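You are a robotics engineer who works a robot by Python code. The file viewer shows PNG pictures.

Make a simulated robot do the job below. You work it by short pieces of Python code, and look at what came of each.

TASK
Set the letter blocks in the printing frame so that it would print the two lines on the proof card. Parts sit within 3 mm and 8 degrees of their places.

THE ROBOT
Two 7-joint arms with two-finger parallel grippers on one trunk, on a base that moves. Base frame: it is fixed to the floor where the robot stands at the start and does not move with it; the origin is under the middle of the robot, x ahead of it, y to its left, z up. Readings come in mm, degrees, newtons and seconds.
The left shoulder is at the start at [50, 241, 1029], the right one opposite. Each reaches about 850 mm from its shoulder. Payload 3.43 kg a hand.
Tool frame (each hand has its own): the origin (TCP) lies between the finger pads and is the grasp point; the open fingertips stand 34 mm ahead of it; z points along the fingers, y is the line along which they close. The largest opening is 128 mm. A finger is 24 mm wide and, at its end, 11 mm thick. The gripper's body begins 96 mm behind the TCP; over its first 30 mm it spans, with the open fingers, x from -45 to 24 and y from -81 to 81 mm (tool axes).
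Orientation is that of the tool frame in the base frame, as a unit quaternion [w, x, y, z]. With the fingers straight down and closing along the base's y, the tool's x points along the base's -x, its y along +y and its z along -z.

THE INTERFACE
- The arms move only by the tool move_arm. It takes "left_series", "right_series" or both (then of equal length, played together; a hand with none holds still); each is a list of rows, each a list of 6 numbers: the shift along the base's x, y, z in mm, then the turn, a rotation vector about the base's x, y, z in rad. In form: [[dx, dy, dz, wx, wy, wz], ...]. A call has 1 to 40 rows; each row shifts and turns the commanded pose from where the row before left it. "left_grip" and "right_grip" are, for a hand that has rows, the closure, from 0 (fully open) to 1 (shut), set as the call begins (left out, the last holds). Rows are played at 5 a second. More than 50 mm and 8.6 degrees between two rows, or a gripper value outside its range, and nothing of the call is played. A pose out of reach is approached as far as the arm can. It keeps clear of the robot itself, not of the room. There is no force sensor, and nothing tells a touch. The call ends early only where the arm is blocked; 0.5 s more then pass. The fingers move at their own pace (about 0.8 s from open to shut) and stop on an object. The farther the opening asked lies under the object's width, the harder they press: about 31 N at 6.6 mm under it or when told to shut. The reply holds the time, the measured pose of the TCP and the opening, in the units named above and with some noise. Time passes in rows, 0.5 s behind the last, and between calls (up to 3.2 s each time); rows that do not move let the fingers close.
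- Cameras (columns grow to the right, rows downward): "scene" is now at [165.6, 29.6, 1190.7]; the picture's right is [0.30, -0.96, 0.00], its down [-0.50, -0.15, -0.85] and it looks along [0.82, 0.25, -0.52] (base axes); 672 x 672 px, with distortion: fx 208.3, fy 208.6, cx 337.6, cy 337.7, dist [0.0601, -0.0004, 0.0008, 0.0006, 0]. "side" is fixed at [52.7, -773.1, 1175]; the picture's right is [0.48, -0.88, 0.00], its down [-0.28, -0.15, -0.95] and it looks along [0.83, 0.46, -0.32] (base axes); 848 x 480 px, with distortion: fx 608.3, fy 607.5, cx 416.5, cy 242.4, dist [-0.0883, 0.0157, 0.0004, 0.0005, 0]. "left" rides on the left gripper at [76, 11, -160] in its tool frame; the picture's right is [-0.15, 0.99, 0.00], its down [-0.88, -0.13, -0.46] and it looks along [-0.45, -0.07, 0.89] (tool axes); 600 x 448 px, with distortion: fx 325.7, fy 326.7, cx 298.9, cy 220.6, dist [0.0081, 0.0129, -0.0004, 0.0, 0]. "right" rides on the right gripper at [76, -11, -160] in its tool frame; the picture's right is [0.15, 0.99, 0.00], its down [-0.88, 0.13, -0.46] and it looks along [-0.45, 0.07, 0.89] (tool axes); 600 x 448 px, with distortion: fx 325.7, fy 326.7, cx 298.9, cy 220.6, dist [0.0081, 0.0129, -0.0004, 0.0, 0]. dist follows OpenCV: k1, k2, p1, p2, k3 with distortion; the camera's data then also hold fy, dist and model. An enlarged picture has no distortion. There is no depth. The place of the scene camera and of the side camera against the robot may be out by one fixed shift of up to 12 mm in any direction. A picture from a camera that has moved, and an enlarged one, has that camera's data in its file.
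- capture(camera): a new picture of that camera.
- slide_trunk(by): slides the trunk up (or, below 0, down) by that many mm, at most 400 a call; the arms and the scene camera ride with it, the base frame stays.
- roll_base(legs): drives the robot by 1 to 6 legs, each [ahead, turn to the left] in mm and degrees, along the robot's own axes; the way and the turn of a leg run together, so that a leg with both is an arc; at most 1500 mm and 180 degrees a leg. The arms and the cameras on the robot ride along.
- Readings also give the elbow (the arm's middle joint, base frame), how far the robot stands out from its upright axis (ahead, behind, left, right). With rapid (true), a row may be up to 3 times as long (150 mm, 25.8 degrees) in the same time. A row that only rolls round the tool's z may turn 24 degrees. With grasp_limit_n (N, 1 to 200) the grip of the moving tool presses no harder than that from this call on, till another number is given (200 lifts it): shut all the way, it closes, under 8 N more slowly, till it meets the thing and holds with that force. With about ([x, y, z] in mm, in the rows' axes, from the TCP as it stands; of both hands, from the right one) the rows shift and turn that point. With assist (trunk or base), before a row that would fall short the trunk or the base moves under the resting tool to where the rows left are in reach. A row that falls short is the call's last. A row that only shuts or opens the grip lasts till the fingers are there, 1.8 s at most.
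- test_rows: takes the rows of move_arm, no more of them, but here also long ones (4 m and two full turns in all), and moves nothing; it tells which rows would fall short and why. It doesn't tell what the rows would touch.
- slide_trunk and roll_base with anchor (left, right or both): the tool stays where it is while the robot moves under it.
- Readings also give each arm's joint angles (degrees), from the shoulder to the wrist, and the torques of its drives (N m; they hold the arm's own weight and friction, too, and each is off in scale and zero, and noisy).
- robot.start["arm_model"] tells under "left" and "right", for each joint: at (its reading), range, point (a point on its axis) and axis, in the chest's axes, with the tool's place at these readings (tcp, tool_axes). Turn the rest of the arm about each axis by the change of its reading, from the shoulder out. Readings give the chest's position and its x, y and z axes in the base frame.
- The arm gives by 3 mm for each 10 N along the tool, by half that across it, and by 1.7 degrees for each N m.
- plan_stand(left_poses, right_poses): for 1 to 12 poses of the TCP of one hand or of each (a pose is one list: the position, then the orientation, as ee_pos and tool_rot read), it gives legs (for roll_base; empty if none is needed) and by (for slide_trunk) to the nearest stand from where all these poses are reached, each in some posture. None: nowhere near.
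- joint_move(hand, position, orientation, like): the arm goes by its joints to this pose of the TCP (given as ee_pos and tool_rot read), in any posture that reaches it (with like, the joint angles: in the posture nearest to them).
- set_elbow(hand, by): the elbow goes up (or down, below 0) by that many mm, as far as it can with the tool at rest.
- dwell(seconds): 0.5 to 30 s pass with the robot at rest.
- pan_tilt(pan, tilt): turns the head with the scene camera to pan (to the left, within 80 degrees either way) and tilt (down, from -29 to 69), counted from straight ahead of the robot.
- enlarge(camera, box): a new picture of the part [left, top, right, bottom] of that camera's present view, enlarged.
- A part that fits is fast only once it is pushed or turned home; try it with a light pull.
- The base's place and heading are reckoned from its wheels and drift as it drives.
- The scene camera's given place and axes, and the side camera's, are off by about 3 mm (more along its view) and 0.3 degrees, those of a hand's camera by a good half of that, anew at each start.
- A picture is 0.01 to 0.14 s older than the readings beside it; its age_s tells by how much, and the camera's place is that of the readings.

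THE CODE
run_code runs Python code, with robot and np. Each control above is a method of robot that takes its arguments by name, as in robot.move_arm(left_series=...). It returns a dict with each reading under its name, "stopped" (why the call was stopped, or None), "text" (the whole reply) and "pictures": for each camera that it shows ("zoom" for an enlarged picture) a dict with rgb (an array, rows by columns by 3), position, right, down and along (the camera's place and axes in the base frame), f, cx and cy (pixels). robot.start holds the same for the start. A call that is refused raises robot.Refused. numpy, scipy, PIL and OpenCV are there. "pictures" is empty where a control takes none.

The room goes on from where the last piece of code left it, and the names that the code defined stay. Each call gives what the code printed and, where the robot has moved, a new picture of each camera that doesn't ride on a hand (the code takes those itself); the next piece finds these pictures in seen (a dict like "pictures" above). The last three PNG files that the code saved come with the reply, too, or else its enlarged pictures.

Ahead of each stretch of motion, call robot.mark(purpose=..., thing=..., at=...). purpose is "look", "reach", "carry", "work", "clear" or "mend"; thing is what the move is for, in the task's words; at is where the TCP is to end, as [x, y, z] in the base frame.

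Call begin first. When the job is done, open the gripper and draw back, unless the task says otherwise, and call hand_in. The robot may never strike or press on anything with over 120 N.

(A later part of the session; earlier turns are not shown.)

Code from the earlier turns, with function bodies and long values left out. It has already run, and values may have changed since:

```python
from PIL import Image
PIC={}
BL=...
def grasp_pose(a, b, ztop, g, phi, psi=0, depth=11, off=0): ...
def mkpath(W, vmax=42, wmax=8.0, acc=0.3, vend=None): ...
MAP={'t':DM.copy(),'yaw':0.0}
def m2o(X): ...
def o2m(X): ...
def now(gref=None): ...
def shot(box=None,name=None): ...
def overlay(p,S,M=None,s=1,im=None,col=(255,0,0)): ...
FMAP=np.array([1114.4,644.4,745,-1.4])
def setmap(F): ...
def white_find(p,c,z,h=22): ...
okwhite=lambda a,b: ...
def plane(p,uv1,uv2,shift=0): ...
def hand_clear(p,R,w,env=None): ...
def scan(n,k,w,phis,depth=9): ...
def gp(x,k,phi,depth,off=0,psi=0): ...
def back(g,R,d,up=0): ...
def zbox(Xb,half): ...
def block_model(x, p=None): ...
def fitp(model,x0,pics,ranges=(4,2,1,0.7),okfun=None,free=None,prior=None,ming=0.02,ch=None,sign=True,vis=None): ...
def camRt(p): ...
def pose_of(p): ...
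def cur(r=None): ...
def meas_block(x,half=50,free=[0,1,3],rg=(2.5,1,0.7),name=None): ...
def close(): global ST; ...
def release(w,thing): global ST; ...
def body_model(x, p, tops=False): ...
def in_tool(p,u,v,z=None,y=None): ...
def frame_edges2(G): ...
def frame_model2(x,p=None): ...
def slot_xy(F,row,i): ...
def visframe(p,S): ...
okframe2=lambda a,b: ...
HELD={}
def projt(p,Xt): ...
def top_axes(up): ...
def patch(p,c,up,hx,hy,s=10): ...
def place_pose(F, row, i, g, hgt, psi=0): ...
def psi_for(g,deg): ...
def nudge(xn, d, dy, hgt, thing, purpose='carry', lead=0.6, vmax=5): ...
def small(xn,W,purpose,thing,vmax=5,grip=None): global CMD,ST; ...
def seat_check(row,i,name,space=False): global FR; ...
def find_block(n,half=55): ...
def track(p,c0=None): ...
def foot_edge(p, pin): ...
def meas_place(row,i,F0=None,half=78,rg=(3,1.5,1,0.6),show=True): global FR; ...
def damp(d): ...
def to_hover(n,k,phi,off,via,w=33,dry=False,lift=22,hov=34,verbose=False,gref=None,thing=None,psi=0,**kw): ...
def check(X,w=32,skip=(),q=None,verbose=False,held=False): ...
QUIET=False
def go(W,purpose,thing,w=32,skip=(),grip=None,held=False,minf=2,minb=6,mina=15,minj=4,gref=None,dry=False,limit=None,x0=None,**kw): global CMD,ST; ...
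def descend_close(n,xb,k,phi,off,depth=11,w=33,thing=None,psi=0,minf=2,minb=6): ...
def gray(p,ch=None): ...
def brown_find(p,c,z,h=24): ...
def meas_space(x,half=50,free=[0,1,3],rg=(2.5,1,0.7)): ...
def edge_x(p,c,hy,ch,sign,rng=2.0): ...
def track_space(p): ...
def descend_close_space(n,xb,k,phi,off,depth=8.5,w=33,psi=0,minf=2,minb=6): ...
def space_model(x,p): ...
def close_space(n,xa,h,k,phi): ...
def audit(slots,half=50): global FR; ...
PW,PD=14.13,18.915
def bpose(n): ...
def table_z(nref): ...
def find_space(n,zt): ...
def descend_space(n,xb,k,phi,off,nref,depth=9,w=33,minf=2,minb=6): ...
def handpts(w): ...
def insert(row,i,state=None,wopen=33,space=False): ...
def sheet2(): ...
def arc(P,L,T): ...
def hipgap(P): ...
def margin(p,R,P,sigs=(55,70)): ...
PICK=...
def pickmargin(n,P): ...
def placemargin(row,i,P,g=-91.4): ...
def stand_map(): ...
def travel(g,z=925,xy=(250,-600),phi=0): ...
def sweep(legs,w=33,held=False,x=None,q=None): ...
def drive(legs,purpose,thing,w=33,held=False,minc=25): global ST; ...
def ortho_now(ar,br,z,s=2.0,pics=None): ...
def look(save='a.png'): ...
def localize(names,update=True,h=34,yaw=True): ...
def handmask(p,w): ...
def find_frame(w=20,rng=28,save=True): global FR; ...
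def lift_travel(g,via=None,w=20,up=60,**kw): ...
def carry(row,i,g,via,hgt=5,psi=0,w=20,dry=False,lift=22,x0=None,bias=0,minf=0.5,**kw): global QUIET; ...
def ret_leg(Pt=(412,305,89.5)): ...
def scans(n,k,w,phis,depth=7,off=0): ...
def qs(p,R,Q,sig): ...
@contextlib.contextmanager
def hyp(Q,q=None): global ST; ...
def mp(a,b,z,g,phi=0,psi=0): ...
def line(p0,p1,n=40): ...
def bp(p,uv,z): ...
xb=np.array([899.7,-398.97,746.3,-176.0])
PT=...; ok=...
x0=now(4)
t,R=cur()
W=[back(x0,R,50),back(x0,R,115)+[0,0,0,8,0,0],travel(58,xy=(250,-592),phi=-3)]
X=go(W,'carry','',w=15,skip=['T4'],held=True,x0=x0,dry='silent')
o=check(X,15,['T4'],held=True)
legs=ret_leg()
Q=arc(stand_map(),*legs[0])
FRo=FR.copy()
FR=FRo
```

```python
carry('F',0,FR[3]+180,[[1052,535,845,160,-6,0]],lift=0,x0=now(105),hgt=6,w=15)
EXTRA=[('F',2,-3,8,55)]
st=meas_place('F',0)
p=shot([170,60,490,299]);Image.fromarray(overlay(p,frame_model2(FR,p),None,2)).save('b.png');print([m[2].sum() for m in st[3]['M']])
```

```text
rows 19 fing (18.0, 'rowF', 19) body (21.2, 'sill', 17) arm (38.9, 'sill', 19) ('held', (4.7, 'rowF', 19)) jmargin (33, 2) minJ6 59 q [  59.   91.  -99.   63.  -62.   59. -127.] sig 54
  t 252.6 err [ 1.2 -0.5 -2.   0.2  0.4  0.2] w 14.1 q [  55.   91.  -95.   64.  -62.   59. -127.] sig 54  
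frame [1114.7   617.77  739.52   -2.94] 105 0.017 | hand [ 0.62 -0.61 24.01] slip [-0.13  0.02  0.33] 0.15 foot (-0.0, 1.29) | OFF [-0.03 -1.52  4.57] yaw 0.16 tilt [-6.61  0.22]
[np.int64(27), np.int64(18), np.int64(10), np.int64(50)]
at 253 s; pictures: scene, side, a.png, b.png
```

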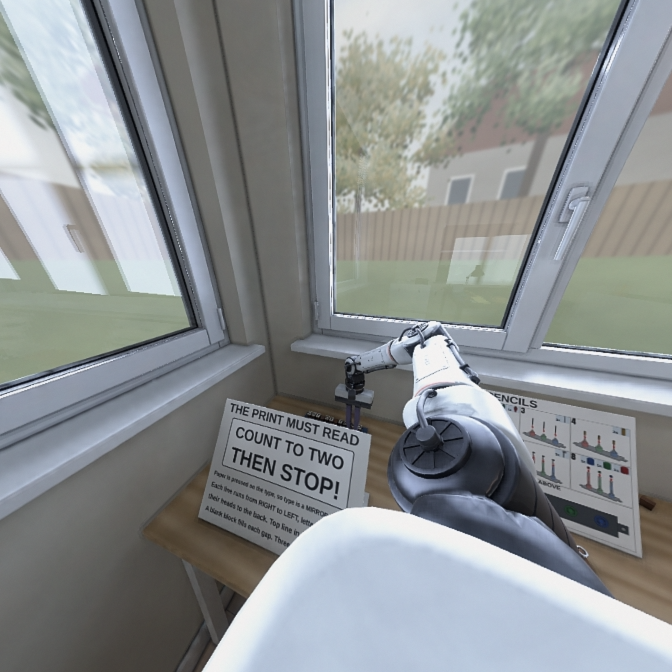

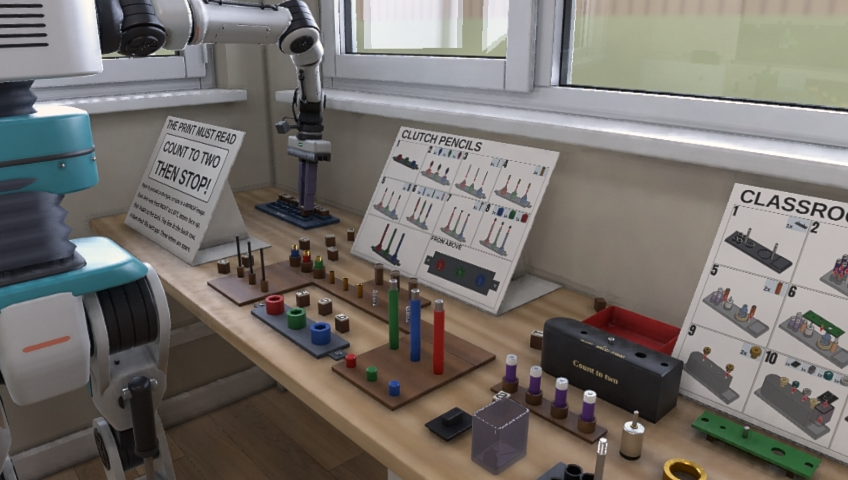

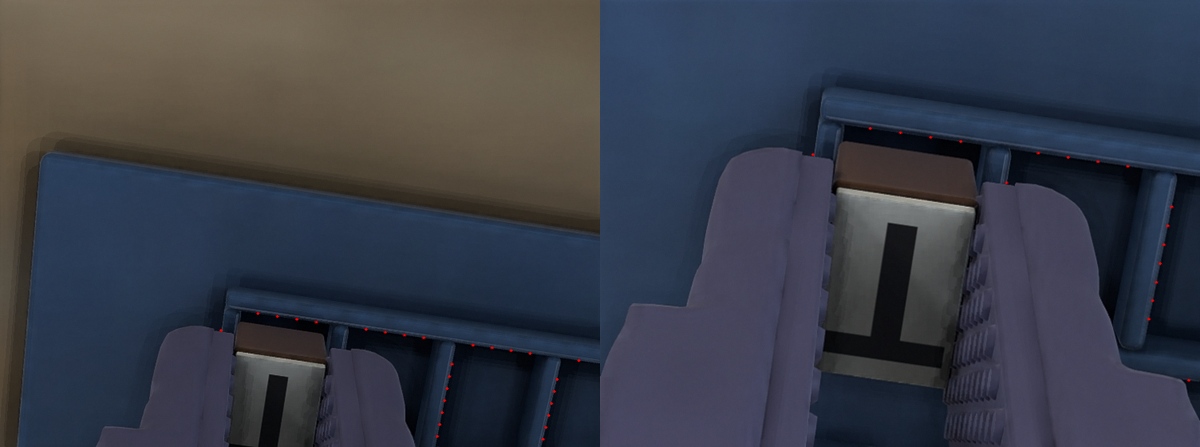

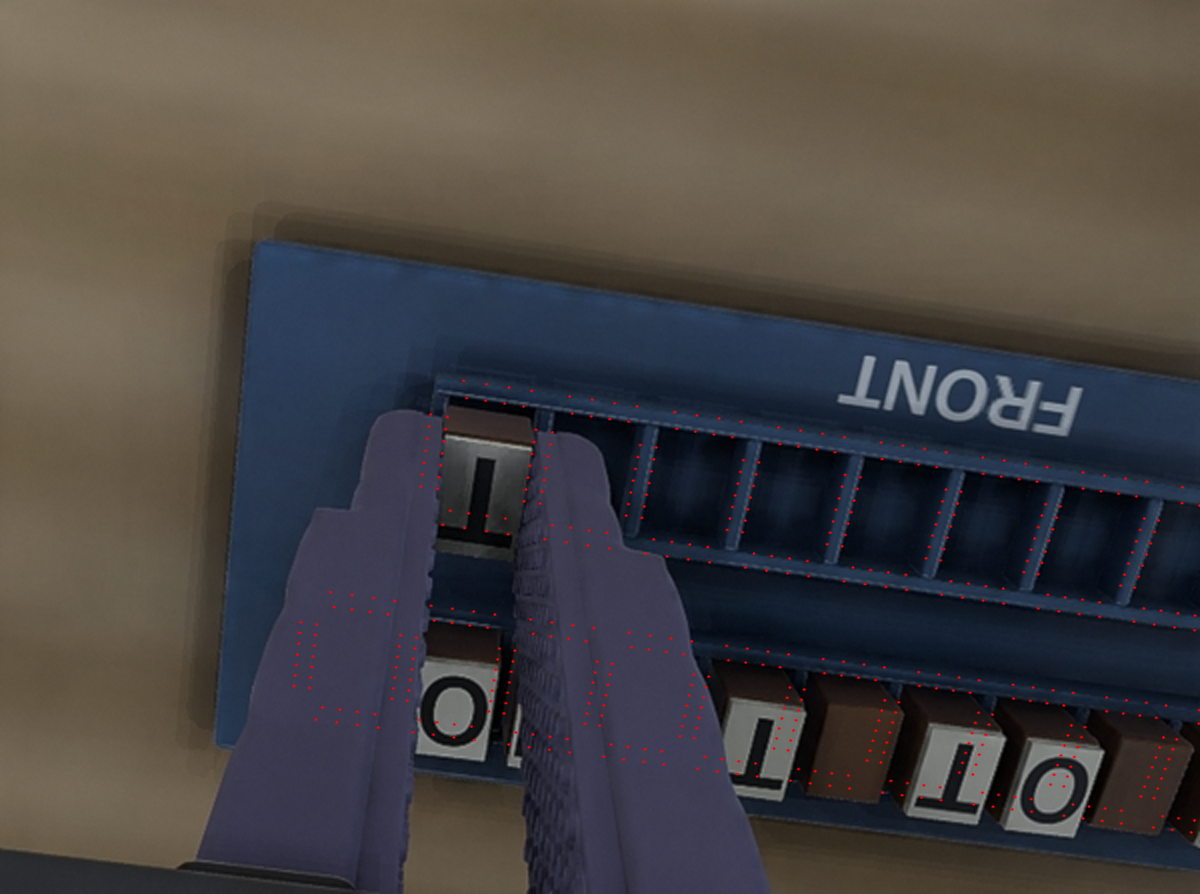

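```python
r=insert('F',0,st,wopen=30);print(r)
```

```text
frame [1114.52  618.19  739.92   -2.91] 87 0.018 | hand [ 0.6  -0.59 24.01] slip [-0.02  0.02 -0.  ] 0.15 foot (0.05, 1.46) | OFF [-0.58  0.1   1.19] yaw 0.19 tilt [-6.72  0.09]
frame [1113.47  618.27  741.57   -2.98] 91 0.017 | hand [ 0.65 -0.61 23.98] slip [ 0.04 -0.01 -0.03] 0.15 foot (-0.0, 0.99) | OFF [ 0.34 -0.68 -2.88] yaw 0.23 tilt [-6.77  0.14]
frame [1114.5   617.86  740.63   -3.02] 89 0.024 | hand [ 0.62 -0.61 23.93] slip [-0.03 -0.01 -0.05] 0.15 foot (-0.05, 0.99) | OFF [ 0.14  0.31 -7.47] yaw 0.26 tilt [-6.65  0.13]
opened 30.0
seated T4 offset [-0.41  0.33 15.83] yaw 0.16 60 0.013
True
at 256 s; pictures: scene, side, a.png
```

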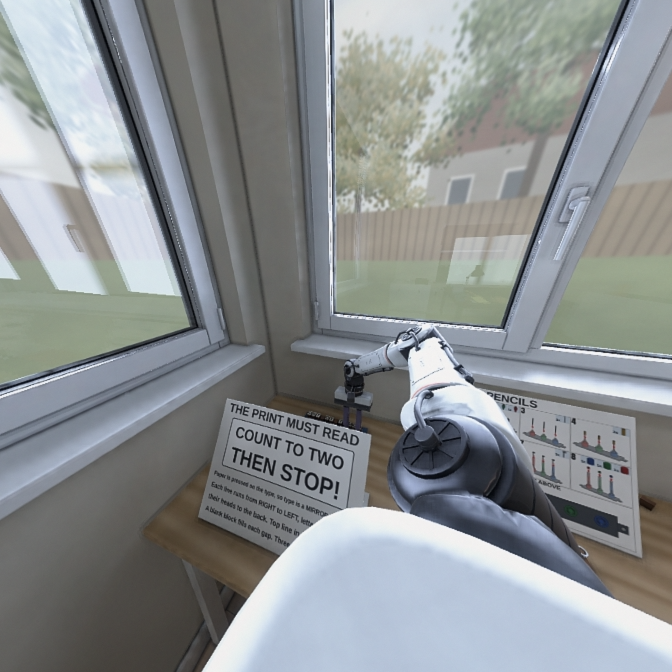

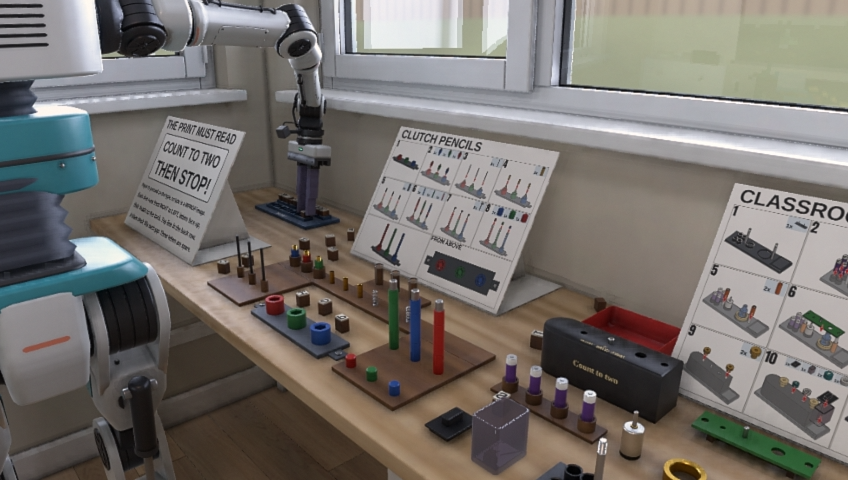

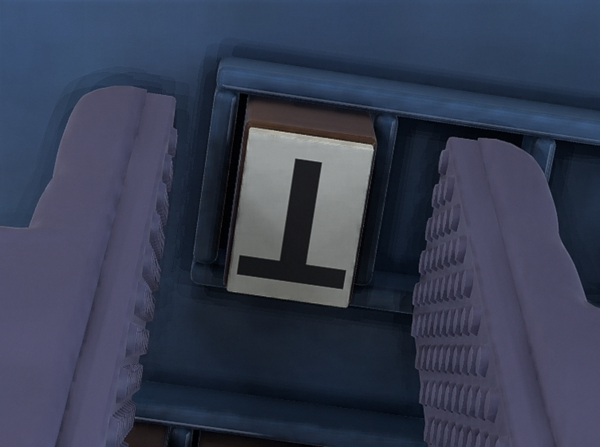

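```python
EXTRA=[]
def cands(n,ks,Ls=np.arange(-500,101,50),Ts=np.arange(-100,11,10),top=12,phi=0,thr=9):
    P=stand_map();res=[]
    for L in Ls:
        for T in Ts:
            Q=arc(P,L,T)
            if min(hipgap(arc(P,L*f,T*f)) for f in (0.25,0.5,0.75,1))<35: continue
            o=[]
            for k in ks:
                PICK[n]=(k,phi);o.append(round(pickmargin(n,Q)))
            if max(o)>thr: res.append((round(abs(L)+5*abs(T)),int(L),int(T),Q.round().tolist(),o))
    for r in sorted(res)[:top]: print(r)
cands('H',(90,-90),top=20)
```

```text
(350, -250, -20, [366.0, 64.0, 69.0], [10, 10])
(400, -400, 0, [407.0, -92.0, 89.0], [13, 13])
(450, -50, -80, [382.0, 273.0, 9.0], [10, -8])
(450, 0, -90, [412.0, 308.0, -1.0], [11, -2])
(500, -250, -50, [307.0, 90.0, 39.0], [10, 5])
(500, -200, -60, [315.0, 144.0, 29.0], [11, -2])
(500, -150, -70, [330.0, 194.0, 19.0], [12, -8])
(500, -100, -80, [352.0, 238.0, 9.0], [12, -3])
(500, -50, -90, [380.0, 277.0, -1.0], [13, 3])
(500, 0, -100, [412.0, 308.0, -11.0], [13, 8])
(550, -450, -20, [329.0, -132.0, 69.0], [10, 10])
(550, -400, -30, [305.0, -72.0, 59.0], [11, 11])
(550, -350, -40, [291.0, -12.0, 49.0], [12, 6])
(550, -300, -50, [286.0, 47.0, 39.0], [13, -1])
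(550, -250, -60, [290.0, 103.0, 29.0], [13, -7])
(550, -200, -70, [303.0, 156.0, 19.0], [14, -3])
(550, -150, -80, [322.0, 204.0, 9.0], [14, 3])
(550, -100, -90, [348.0, 245.0, -1.0], [15, 8])
(550, -50, -100, [378.0, 280.0, -11.0], [15, 13])
(550, 50, -100, [446.0, 336.0, -11.0], [11, 3])
at 256 s; pictures: none, as the robot has not moved
```

```python
def simtrip(n,k,phi,off,legsL,W,x0,w=31,depth=11,hov=34,xy=(250,-592),zup=85):
    X=go(W,'reach','',x0=x0,dry='silent');o=check(X,w)
    for legs in legsL:
        print('---',legs);sweep(legs,w,x=X[-1],q=o[-1]);Q=stand_map()
        for l in legs: Q=arc(Q,*l)
        Tt=sum(l[1] for l in legs)
        with hyp(Q,o[-1]):
            xt=np.array(travel(X[-1,3]+Tt,z=X[-1,2],xy=xy));xb=bpose(n)
            g,R=gp(xb,k,phi,depth,off);g[3]=(g[3]-xt[3]+180)%360-180+xt[3]
            v=back(g,R,zup);v[:2]+=0.15*(xt[:2]-g[:2]);v[3]+=0.15*(xt[3]-g[3])
            X2=mkpath([xt,v,back(g,R,hov),g]);check(X2,w,[n])
x0=now(177)
W=[x0+[0,0,24,0,0,0],[1050,520,840,160,-3,0],travel(115,xy=(250,-592))]
simtrip('H',90,0,4.6,[[[-400,0]],[[-250,-20]],[[-330,-15]],[[-280,-35]],[[-200,-50]]],W,x0)
```

```text
rows 12 fing (5.0, 'rowF', 0) body (20.4, 'sill', 0) arm (37.4, 'sill', 0)  jmargin (35, 2) minJ6 58 q [ 56. 112. -76. 104. -82.  69. -35.] sig 69
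--- [[-400, 0]]
sweep [(76.7, 'card'), (52.6, 'card'), (172.6, 'card'), (538.5, 'lsill'), (56, 'hip')] end [407. -92.  89.] hand [1002.  150.  930.]
rows 10 fing (2.9, 'holder', 10) body (71.6, 'lead2', 10) arm (194.1, 'sill', 0)  jmargin (14, 4) minJ6 53 q [  43.   91.  -90.  124. -120.   53.   51.] sig 62
--- [[-250, -20]]
sweep [(58.5, 'pcard'), (53.4, 'card'), (173.0, 'card'), (538.5, 'lsill'), (54, 'hip')] end [366.  64.  69.] hand [1008.   88.  930.]
rows 11 fing (2.9, 'holder', 11) body (71.6, 'lead2', 11) arm (196.8, 'sill', 0)  jmargin (11, 4) minJ6 53 q [  43.   90.  -91.  127. -123.   53.   35.] sig 62
--- [[-330, -15]]
sweep [(64.2, 'pcard'), (53.4, 'card'), (173.0, 'card'), (538.5, 'lsill'), (55, 'hip')] end [365. -17.  74.] hand [1003.   62.  930.]
rows 11 fing (2.9, 'holder', 11) body (71.6, 'lead2', 11) arm (199.4, 'sill', 0)  jmargin (16, 4) minJ6 58 q [  44.   85.  -85.  121. -118.   58.   37.] sig 70
--- [[-280, -35]]
sweep [(54.1, 'pcard'), (53.4, 'card'), (173.0, 'card'), (525.9, 'lsill'), (52, 'hip')] end [326.  46.  54.] hand [953. -97. 930.]
rows 12 fing (2.9, 'holder', 12) body (71.6, 'lead2', 12) arm (248.8, 'sill', 0)  jmargin (24, 4) minJ6 69 q [  47.   68.  -77.  110. -115.   70.   17.] sig 86
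--- [[-200, -50]]
sweep [(47.3, 'pcard'), (53.4, 'card'), (169.0, 'sill'), (349.8, 'lsill'), (49, 'hip')] end [328. 134.  39.] hand [ 896. -167.  930.]
rows 13 fing (2.9, 'holder', 13) body (71.6, 'lead2', 13) arm (292.5, 'pcard', 13)  jmargin (24, 4) minJ6 69 q [  48.   61.  -77.  108. -117.   74.    6.] sig 92
at 256 s; pictures: none, as the robot has not moved
```

```python
go(W,'reach','letter block H',x0=x0,minf=0.5,w=30)
drive([[-330,-15]],'reach','letter block H')
HELD.clear();p=look()
F=localize(['P','G','H'],update=False)
```

```text
rows 12 fing (5.0, 'rowF', 0) body (20.4, 'sill', 0) arm (37.4, 'sill', 0)  jmargin (35, 2) minJ6 58 q [ 56. 112. -76. 104. -82.  69. -35.] sig 69
  t 258.8 err [ 0.8  0.5  0.6 -0.3  0.3 -0.2] w 30.0 q [ 58. 112. -77. 104. -83.  71. -34.] sig 71  
sweep [(62.8, 'pcard'), (53.7, 'card'), (172.6, 'card'), (538.3, 'lsill'), (55, 'hip')] end [365. -17.  74.] hand [1004.   63.  931.]
drove t 260.8 None [] stand [364.6 -14.2  74.5]
[986.  43. 926.] [100.1  -0.   -0.4]
H not seen
map [-14.4   6.   -5.2] -1.66 stand [359.7 -14.8  74.5] resid {'P': [0.1, 0.0], 'G': [-0.1, -0.0]}
at 261 s; pictures: scene, side, a.png
```

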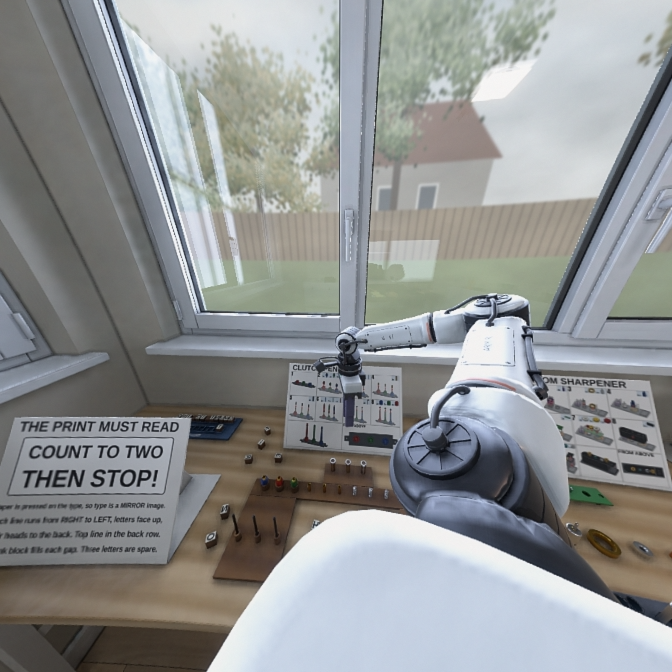

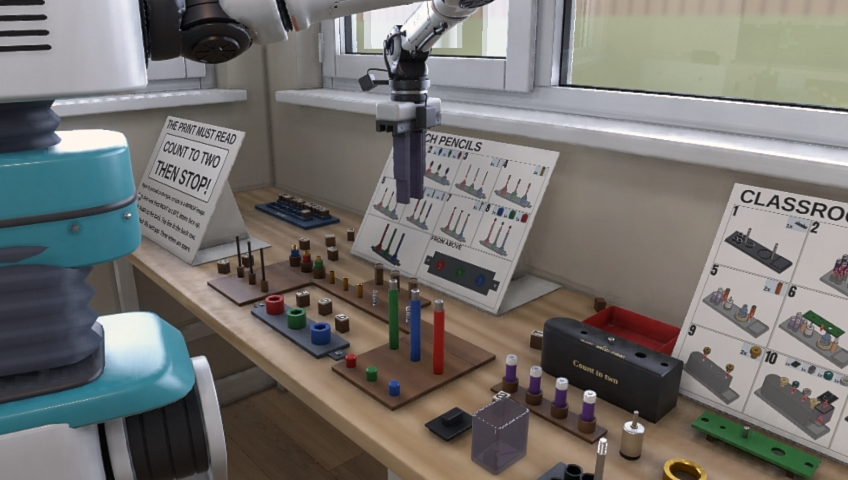

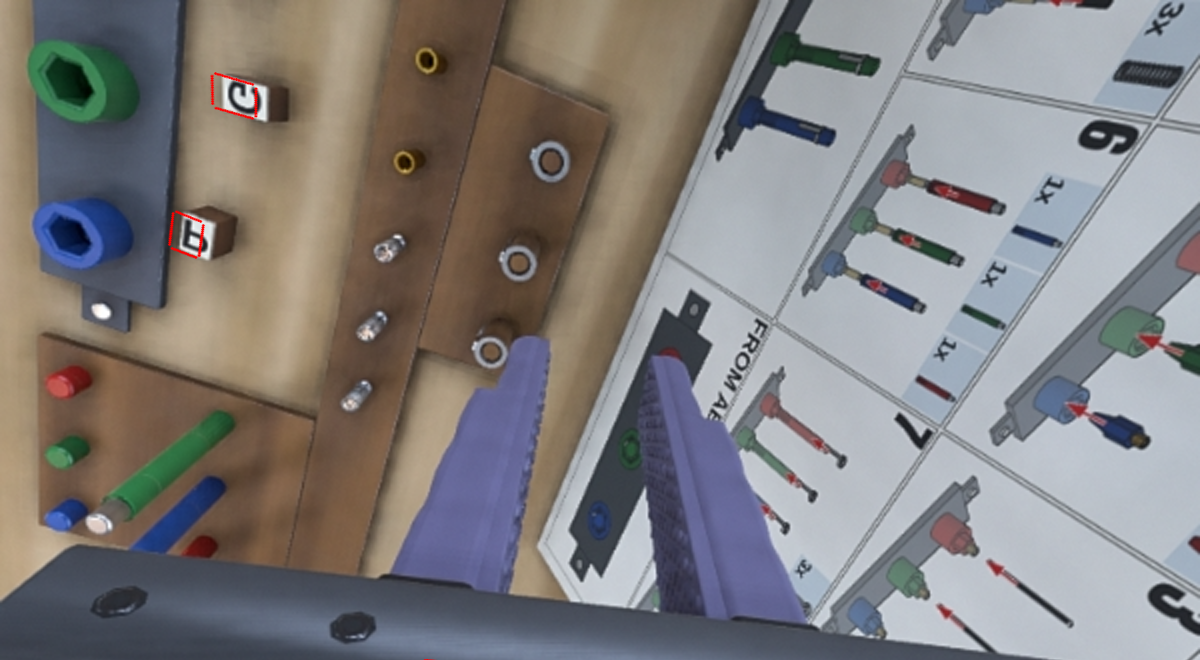

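```python
xb=bpose('H');g,R=gp(xb,90,0,11,4.6);xt=now(100)
v=back(g,R,85);v[:2]+=0.15*(xt[:2]-g[:2]);v[3]+=0.15*(xt[3]-g[3])
go([v,back(g,R,34)],'reach','letter block H',w=30,x0=xt)
xb,p=find_block('H');p2=shot(zbox(xb[:3]+[-15,0,0],75));PIC['Hhover']=p2
im=overlay(p2,np.vstack([line([780,90,738],[780,168,738]),line([780,90,727],[780,168,727])]),None,2);Image.fromarray(im).save('a.png')
```

```text
rows 10 fing (20.5, 'cup0', 10) body (98.5, 'lead2', 10) arm (204.2, 'sill', 0)  jmargin (17, 4) minJ6 61 q [  49.   90.  -85.  125. -113.   61.   34.] sig 71
  t 263.2 err [-1.1  3.1  0.  -0.1  0.1 -0. ] w 30.0 q [  45.   89.  -82.  124. -114.   61.   34.] sig 71  
found H [796.19 123.45 746.23 -10.52] vs map [-4.1  2.   1.  -0.9] 60 0.008
at 263 s; pictures: scene, side, a.png
```

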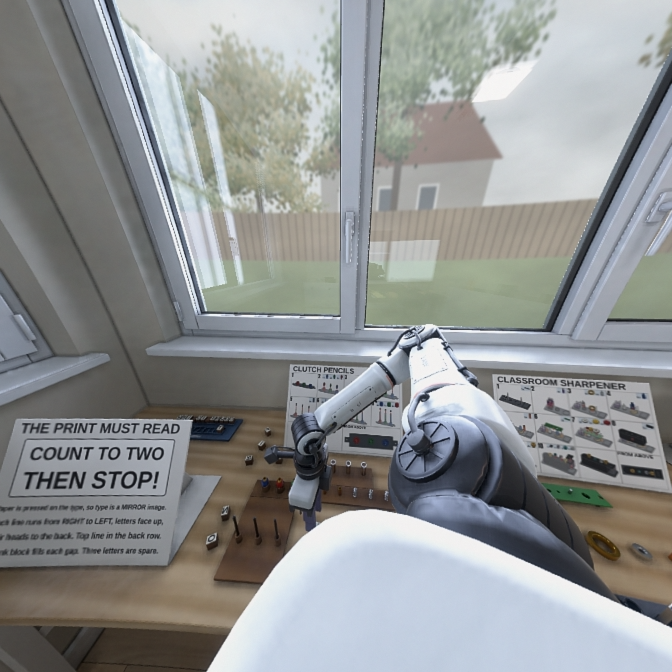

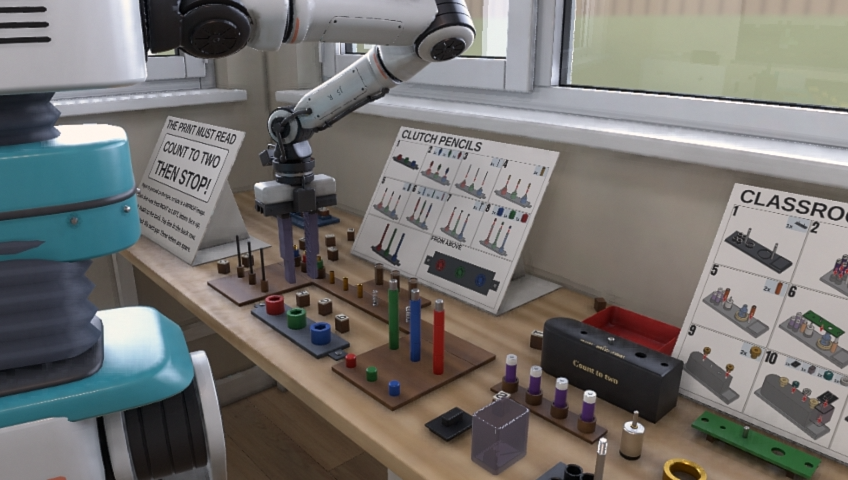

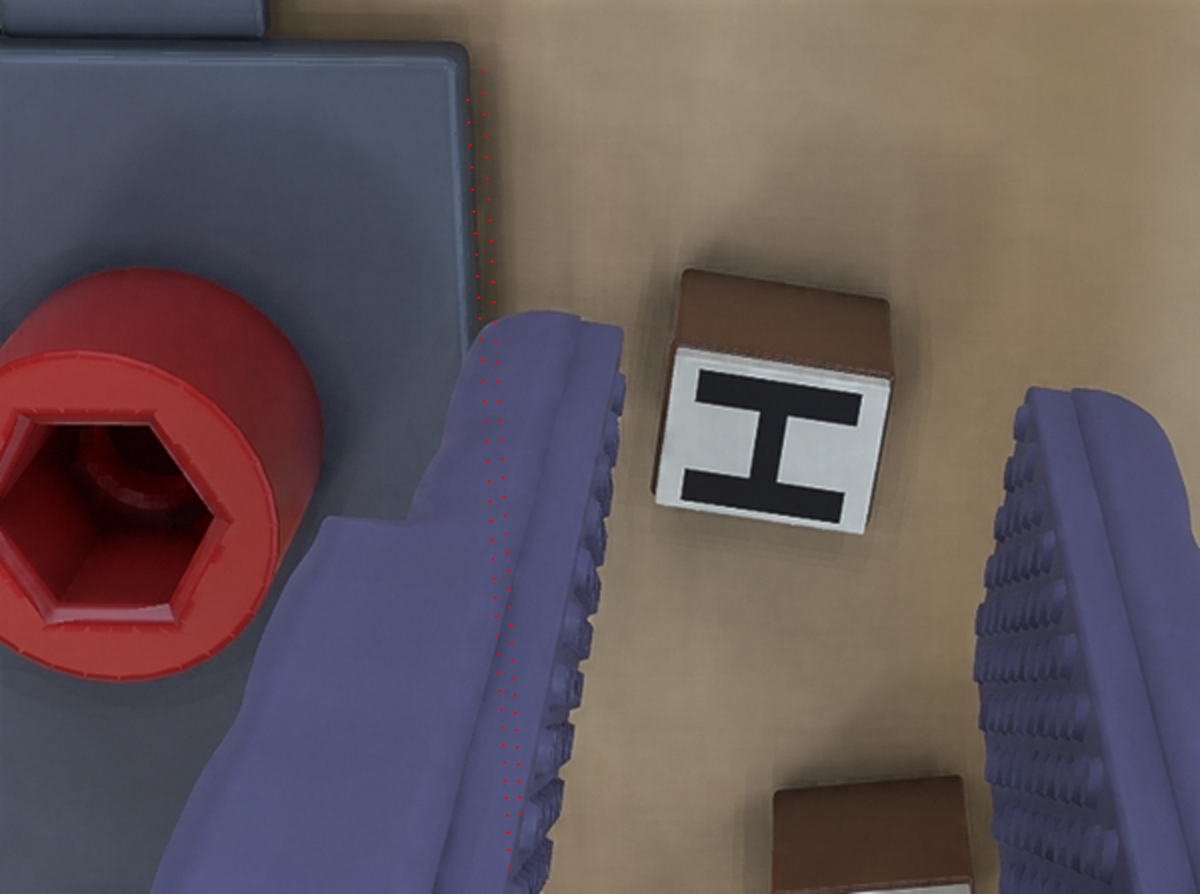

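```python
ok=descend_close('H',xb,90,0,4.6,depth=10.5,w=30,minf=1);print(ok)
x0=now(80)
W=[x0+[0,0,45,0,0,0],x0+[40,-15,120,2,0,0],travel(85,xy=(250,-592))]
X=go(W,'carry','',w=20,skip=['H'],held=True,x0=x0,dry='silent');o=check(X,20,['H'],held=True)
legs=ret_leg();sweep(legs,20,True,x=X[-1],q=o[-1])
```

```text
rows 4 fing (3.0, 'holder', 4) body (71.4, 'lead2', 4) arm (240.3, 'sill', 4)  jmargin (19, 4) minJ6 57 q [  43.   85.  -85.  121. -118.   57.   38.] sig 69
  t 264.4 err [ 2.8 -2.1 -0.8 -0.1  0.   0.1] w 30.0 q [  42.   85.  -84.  121. -118.   57.   37.] sig 68  
block [797.71 121.57 744.54 -10.49  14.13  18.92   2.  ] 60 0.004 in tool [-4.57 -1.23 24.36]
closed, width 18.9
held at [-4.62 -0.56 24.74] 0.14 foot (-0.2, 0.27) (-0.2, 0.25)
True
rows 11 fing (7.5, 'holder', 0) body (72.3, 'lead2', 0) arm (203.0, 'sill', 11) ('held', (18.0, 'holder', 0)) jmargin (15, 4) minJ6 57 q [ 54. 112. -76. 104. -82.  68. -19.] sig 68
leg 326.0 15.0 ends [407. 308.  90.]
sweep [(75.7, 'pcard'), (48.4, 'card'), (170.0, 'card'), (542.0, 'lsill'), (61, 'hip')] end [406. 308.  90.] hand [1001.  553.  930.]
at 265 s; pictures: scene, side, a.png
```

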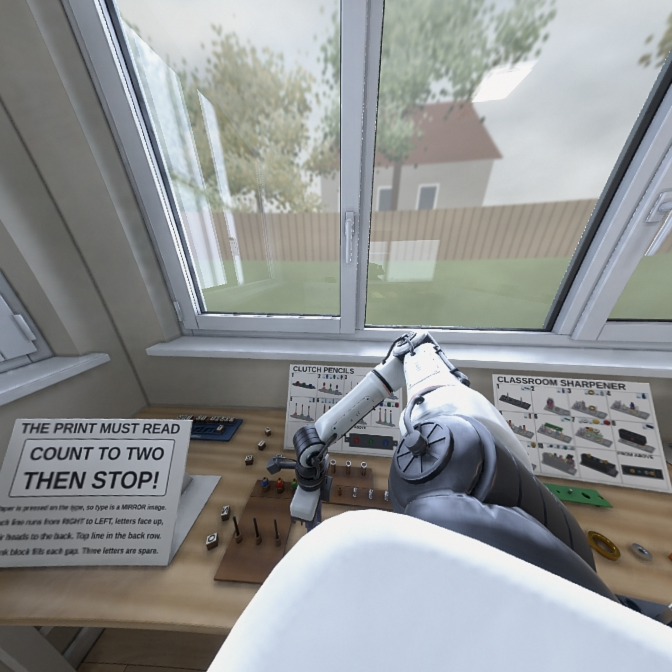

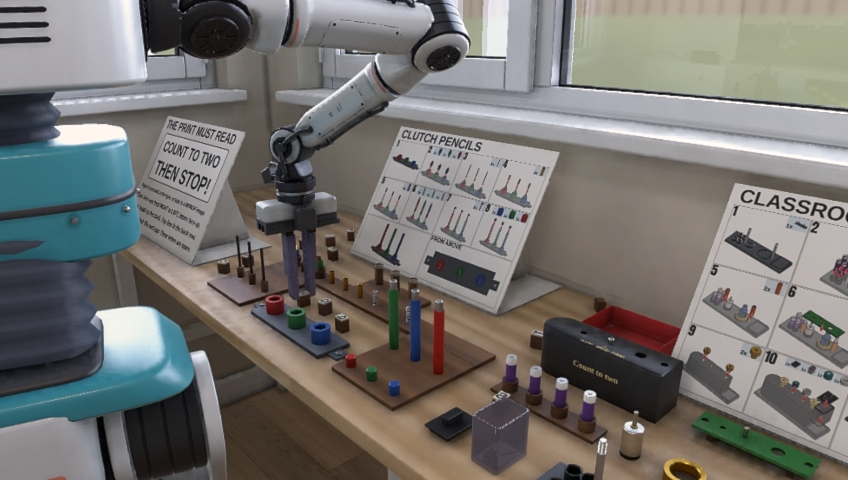

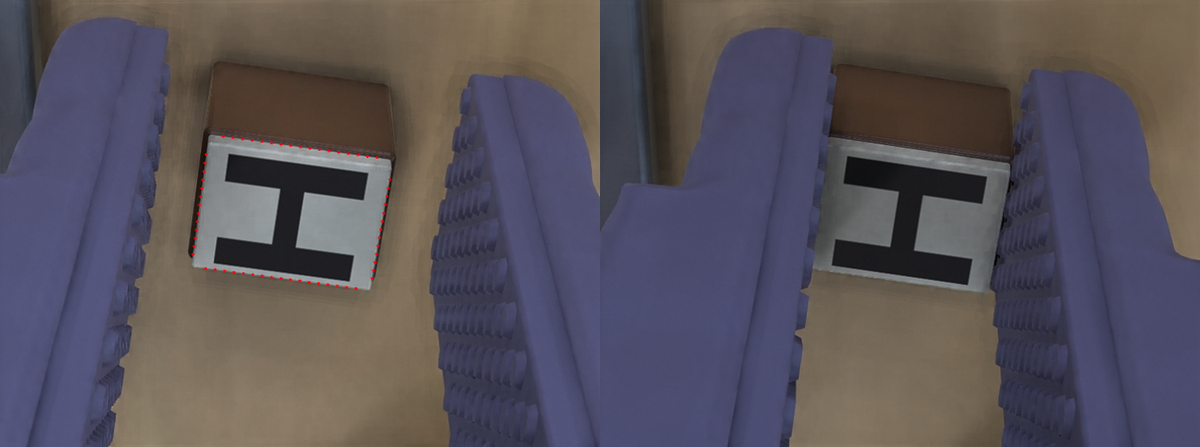

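```python
FRo=FR.copy();FRh=np.r_[m2o(FMAP[:3]),FMAP[3]+MAP['yaw']]
def simseq(Q,q0,items,xt):
    # items: list of ('F',j,g) or (name,k,phi); walks the arm from one to the next over a high via
    global QUIET
    QUIET=True;out=[]
    with hyp(Q,q0):
        x=np.array(xt,float);q=q0
        for it in items:
            if it[0]=='F' and isinstance(it[1],int) and it[1]<20 and len(it)==4:
                s=slot_xy(FRh,'F',it[1]);p,R=grasp_pose(s[0],s[1],s[2]+16,FRh[3]+it[2],it[3]);g=np.r_[p,FRh[3]+it[2],it[3],0];sk=[]
            else:
                xb=bpose(it[0]);g,R=gp(xb,0,it[2],11,4.6);g,R=gp(xb,it[1],it[2],11,4.6);sk=[it[0]]
            X=mkpath([x,x+[0,0,50*(x[2]<850),0,0,0]+0.1*(g-x)*[1,1,0,1,1,1],back(g,R,60)+0.1*(x-g)*[1,1,0,1,1,1],g]);o=check(X,31,sk,q=q);q=o[-1];x=g
            out.append((it[:2],o[1][:2],o[2][:2],o[4],round(o[6],1),q.round().astype(int).tolist()))
    QUIET=False
    for r in out: print('   ',r)
q0=o[-1]
for Q in [(407,308,89.5),(400,260,89.5),(395,215,89.5),(405,260,82),(410,220,84),(390,180,90)]:
    print(Q)
    with hyp(Q,q0): xt=travel(100,xy=(250,-592))
    simseq(Q,q0,[('F',1,90,0),('E',90,0),('F',2,90,0),('N2',90,0),('F',3,90,0)],xt)
```

```text
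(407, 308, 89.5)
    (('F', 1), (37.1, 'sill'), (67.4, 'sill'), (35, 2), np.float64(0.0), [48, 89, -89, 67, -72, 53, -27])
    (('E', 90), (32.2, 'card'), (67.4, 'sill'), (16, 2), np.float64(0.0), [58, 124, -130, 106, -84, 21, -119])
    (('F', 2), (33.8, 'card'), (67.1, 'sill'), (17, 3), np.float64(0.0), [46, 86, -84, 63, -74, 55, -27])
    (('N2', 90), (-2.7, 'card'), (59.1, 'card'), (6, 4), np.float64(0.0), [47, 110, -120, 134, -146, 34, 38])
    (('F', 3), (-2.8, 'card'), (59.1, 'card'), (8, 4), np.float64(0.0), [42, 82, -75, 60, -77, 59, -27])
(400, 260, 89.5)
    (('F', 1), (39.2, 'sill'), (68.7, 'sill'), (35, 2), np.float64(0.0), [47, 80, -81, 55, -76, 60, -28])
    (('E', 90), (32.2, 'card'), (68.7, 'sill'), (23, 2), np.float64(0.0), [49, 117, -120, 106, -83, 21, -112])
    (('F', 2), (33.8, 'card'), (68.8, 'sill'), (24, 2), np.float64(0.0), [47, 76, -76, 51, -79, 63, -29])
    (('N2', 90), (-2.7, 'card'), (60.1, 'card'), (10, 4), np.float64(0.0), [37, 105, -103, 130, -135, 37, 35])
    (('F', 3), (-2.8, 'card'), (60.1, 'card'), (11, 4), np.float64(0.0), [46, 72, -69, 45, -83, 66, -30])
(395, 215, 89.5)
    (('F', 1), (37.9, 'sill'), (70.9, 'sill'), (35, 2), np.float64(0.1), [50, 70, -74, 41, -82, 66, -32])
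    (('E', 90), (32.2, 'card'), (70.9, 'sill'), (28, 2), np.float64(0.0), [41, 112, -110, 105, -82, 23, -107])
    (('F', 2), (33.8, 'card'), (71.8, 'sill'), (29, 2), np.float64(0.1), [51, 65, -68, 33, -87, 69, -35])
    (('N2', 90), (-2.7, 'card'), (61.6, 'card'), (15, 4), np.float64(0.0), [32, 101, -90, 126, -125, 40, 30])
    (('F', 3), (-2.8, 'card'), (59.9, 'card'), (16, 4), np.float64(0.1), [55, 57, -63, 20, -93, 72, -40])
(405, 260, 82)
    (('F', 1), (36.7, 'sill'), (68.8, 'sill'), (35, 2), np.float64(0.0), [51, 68, -72, 51, -89, 67, -26])
    (('E', 90), (32.2, 'card'), (68.8, 'sill'), (30, 2), np.float64(0.0), [38, 110, -103, 108, -90, 25, -102])
    (('F', 2), (33.8, 'card'), (69.2, 'sill'), (32, 2), np.float64(0.0), [52, 64, -68, 45, -93, 70, -28])
    (('N2', 90), (-2.7, 'card'), (60.7, 'card'), (11, 4), np.float64(0.0), [32, 97, -88, 129, -129, 46, 29])
    (('F', 3), (-2.8, 'card'), (58.8, 'card'), (13, 4), np.float64(0.1), [53, 59, -64, 38, -96, 72, -31])
(410, 220, 84)
    (('F', 1), (37.0, 'sill'), (69.5, 'sill'), (35, 2), np.float64(0.0), [53, 64, -70, 43, -91, 69, -28])
    (('E', 90), (32.2, 'card'), (69.5, 'sill'), (32, 2), np.float64(0.0), [36, 108, -99, 108, -92, 27, -97])
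    (('F', 2), (33.8, 'card'), (70.4, 'sill'), (33, 4), np.float64(0.1), [54, 58, -66, 35, -95, 71, -31])
    (('N2', 90), (-2.7, 'card'), (59.9, 'card'), (14, 4), np.float64(0.0), [31, 94, -83, 127, -125, 49, 29])
    (('F', 3), (-2.8, 'card'), (57.9, 'card'), (15, 4), np.float64(0.0), [58, 51, -63, 24, -99, 73, -36])
(390, 180, 90)
    (('F', 1), (39.5, 'sill'), (63.9, 'card'), (18, 4), np.float64(0.0), [56, 58, -70, 20, -87, 71, -41])
    (('E', 90), (32.2, 'card'), (63.9, 'card'), (18, 4), np.float64(0.0), [37, 109, -103, 102, -80, 25, -106])
    (('F', 2), (33.8, 'card'), (54.7, 'card'), (1, 4), np.float64(9.4), [61, 49, -48, 3, -110, 72, -49])
    (('N2', 90), (-2.7, 'card'), (56.6, 'card'), (1, 3), np.float64(26.2), [153, 75, 146, 122, 60, -32, -144])
    (('F', 3), (-2.8, 'card'), (53.3, 'card'), (1, 1), np.float64(370.4), [169, 102, 146, 67, 67, -86, -171])
at 265 s; pictures: none, as the robot has not moved
```

```python
W=[x0+[0,0,45,0,0,0],x0+[40,-8,120,2,0,0],travel(85,xy=(300,-592))]
X=go(W,'carry','',w=20,skip=['H'],held=True,x0=x0,dry='silent');o=check(X,20,['H'],held=True)
legs=ret_leg((402,250,88.5));out,_=sweep(legs,20,True,x=X[-1],q=o[-1]);assert min(v[0] for v in out)>30
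go(W,'carry','letter block H',w=20,skip=['H'],held=True,x0=x0)
drive(legs,'carry','letter block H',w=20,held=True)
find_frame();FR[2]=740.5;setmap(FR)
```

```text
rows 11 fing (7.5, 'holder', 0) body (72.3, 'lead2', 0) arm (189.9, 'sill', 11) ('held', (18.0, 'holder', 0)) jmargin (15, 4) minJ6 57 q [ 55. 103. -71.  97. -85.  74. -17.] sig 74
leg 268.0 14.0 ends [401. 250.  88.]
sweep [(72.3, 'pcard'), (48.3, 'card'), (167.9, 'card'), (591.1, 'lsill'), (66, 'hip')] end [401. 250.  89.] hand [1000.  535.  930.]
rows 11 fing (7.5, 'holder', 0) body (72.3, 'lead2', 0) arm (189.9, 'sill', 11) ('held', (18.0, 'holder', 0)) jmargin (15, 4) minJ6 57 q [ 55. 103. -71.  97. -85.  74. -17.] sig 74
  t 267.8 err [-1.5 -0.2  0.1 -0.1  0.1 -0.2] w 18.9 q [ 57. 102. -72.  97. -85.  74. -17.] sig 75  
sweep [(73.5, 'pcard'), (47.1, 'card'), (166.8, 'card'), (591.0, 'lsill'), (66, 'hip')] end [401. 250.  89.] hand [999. 534. 930.]
drove t 269.9 None [] stand [399.1 251.9  88.3]
coarse -10.0 0.0 blue px 12833 frame [1107.52  617.7   741.13   -2.63] vs odometry [-10.7  -0.1   1.4   0.4] 142 0.038
stand [406.8 257.7  87.8]
at 270 s; pictures: scene, side, a.png
```

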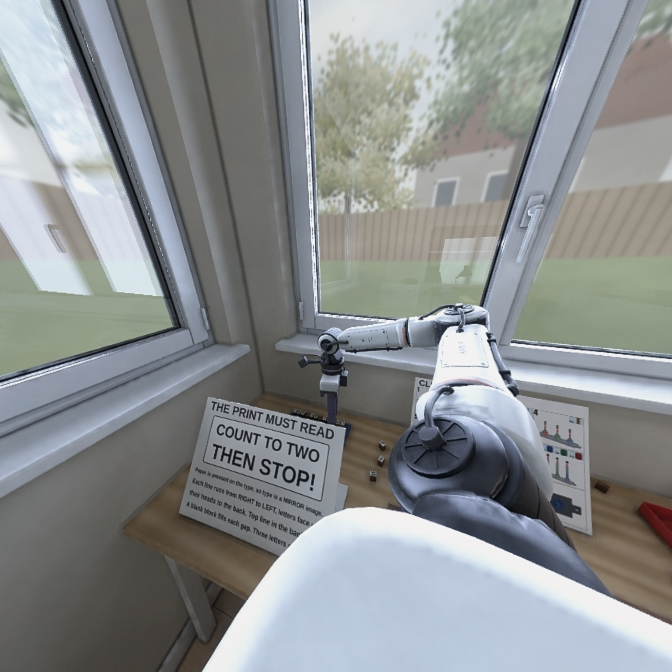

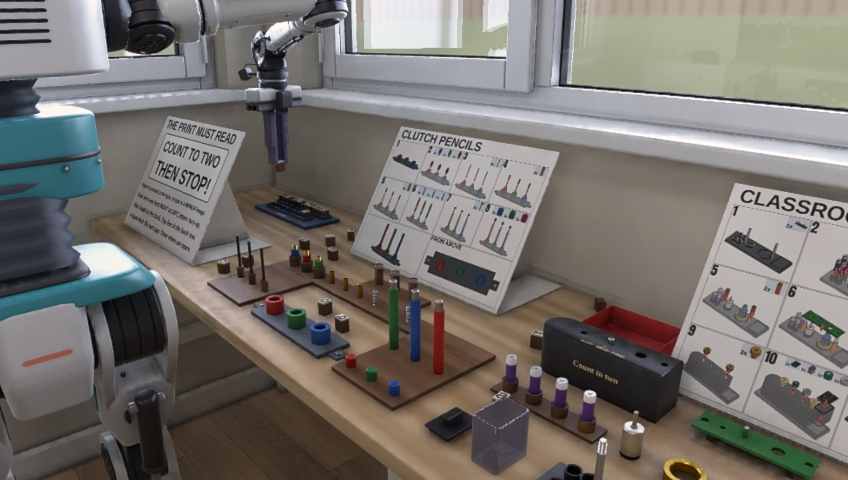

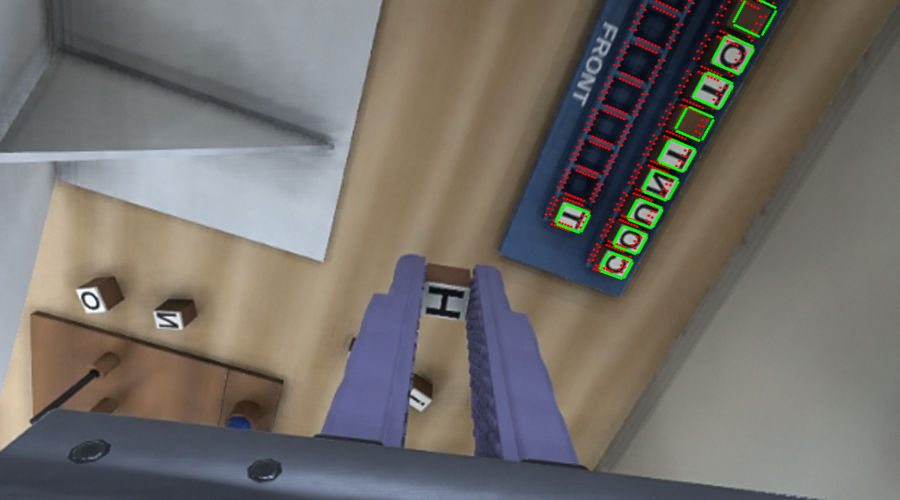

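```python
for n in ('N2','O3'):
    xb=bpose(n);p=shot(zbox(xb[:3],50));f=white_find(p,xb,xb[2],h=24);al_=(f[2]-xb[3]+90)%180-90+xb[3]
    xa,ia=fitp(block_model,[f[0],f[1],xb[2],al_,PW,PD,PT],[p],ranges=(1.5,1,0.7),okfun=okwhite,free=[0,1,3]);print(n,o2m(xa[:3]).round(1),round(xa[3]-MAP['yaw'],1),ia['n'],ia['med'],BL[n])
    if ia['med']<0.06: BL[n]=(*o2m(xa[:3])[:2].round(1),round(xa[3]-MAP['yaw'],1))
g=FR[3]+90
carry('F',1,g,[[1048,552,850,92,0,0]],lift=0,bias=1,x0=now(100),hgt=6)
st=meas_place('F',1)
```

```text
N2 [835.  384.9 750.5] 15.7 60 0.034 (834, 385, 12)
O3 [780.3 383.4 750.5] 113.8 60 0.032 (781, 383, 110)
rows 12 fing (5.9, 'set_F0', 12) body (44.1, 'sill', 8) arm (68.0, 'sill', 12) ('held', (6.7, 'rowF', 12)) jmargin (41, 6) minJ6 64 q [ 50.  79. -78.  57. -81.  64. -25.] sig 69
  t 272.6 err [ 1.4  1.2  1.1 -0.   0.   0.1] w 18.9 q [ 49.  79. -76.  57. -81.  64. -26.] sig 70  
frame [1108.7   618.36  740.65   -2.75] 110 0.027 | hand [-4.72 -0.58 24.82] slip [-0.09 -0.02  0.08] 0.15 foot (-0.1, 0.72) | OFF [0.15 1.44 6.86] yaw 0.1 tilt [0.04 0.12]
at 273 s; pictures: scene, side, a.png
```

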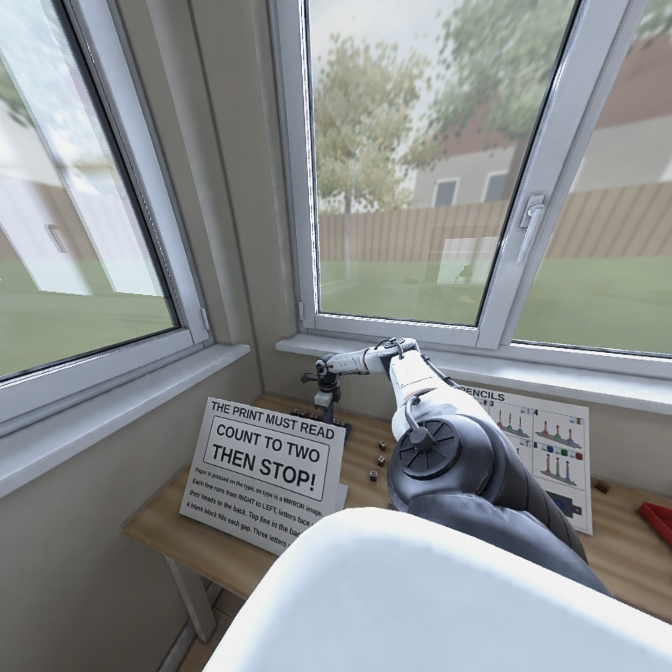

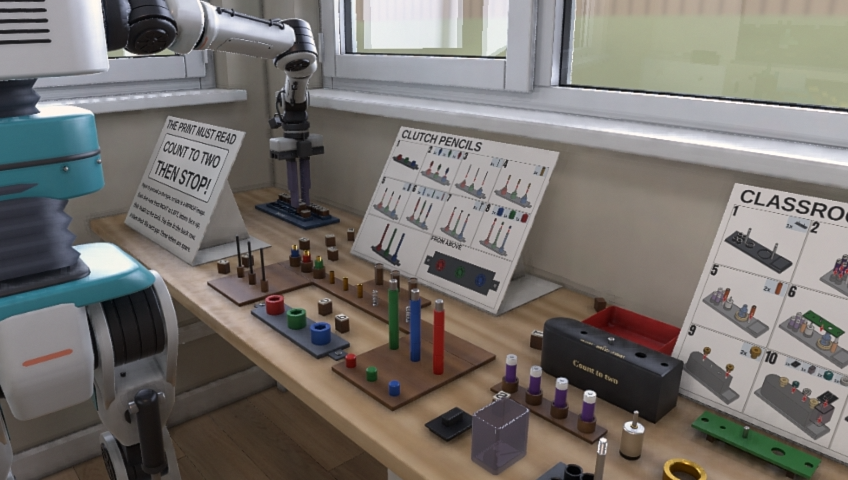

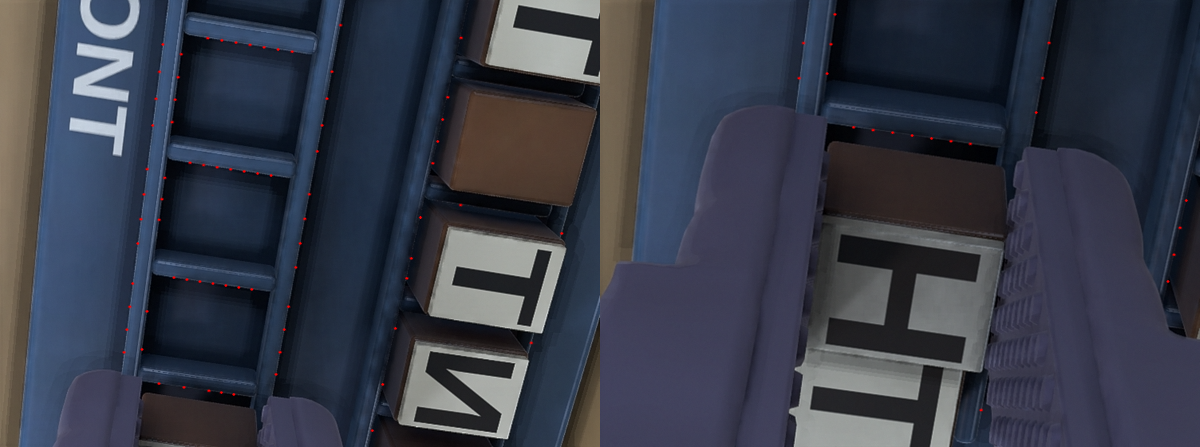

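```python
r=insert('F',1,st,wopen=31);print(r)
```

```text
frame [1108.32  617.28  740.09   -2.8 ] 114 0.031 | hand [-4.7  -0.56 24.88] slip [0.02 0.02 0.05] 0.15 foot (-0.1, 0.96) | OFF [ 0.69 -0.03  1.96] yaw 0.07 tilt [0.03 0.04]
frame [1108.15  618.44  739.22   -2.76] 103 0.023 | hand [-4.7  -0.57 24.81] slip [-0.01 -0.01 -0.07] 0.15 foot (-0.1, 1.06) | OFF [-0.43 -0.34  1.77] yaw 0.1 tilt [-0.14  0.04]
frame [1107.91  618.87  741.24   -2.67] 96 0.028 | hand [-4.64 -0.56 24.69] slip [ 0.06  0.01 -0.12] 0.14 foot (0.05, 0.66) | OFF [-0.9  -0.36 -3.78] yaw 0.02 tilt [-0.1   0.08]
frame [1108.79  617.97  739.9    -2.64] 85 0.02 | hand [-4.73 -0.55 24.95] slip [-0.09  0.01  0.26] 0.15 foot (-0.6, 0.49) | OFF [-0.95  0.61 -8.32] yaw 0.06 tilt [-0.12 -0.  ]
opened 31.0
seated H offset [-0.56  0.3  15.83] yaw 0.15 60 0.029
True
at 277 s; pictures: scene, side, a.png
```

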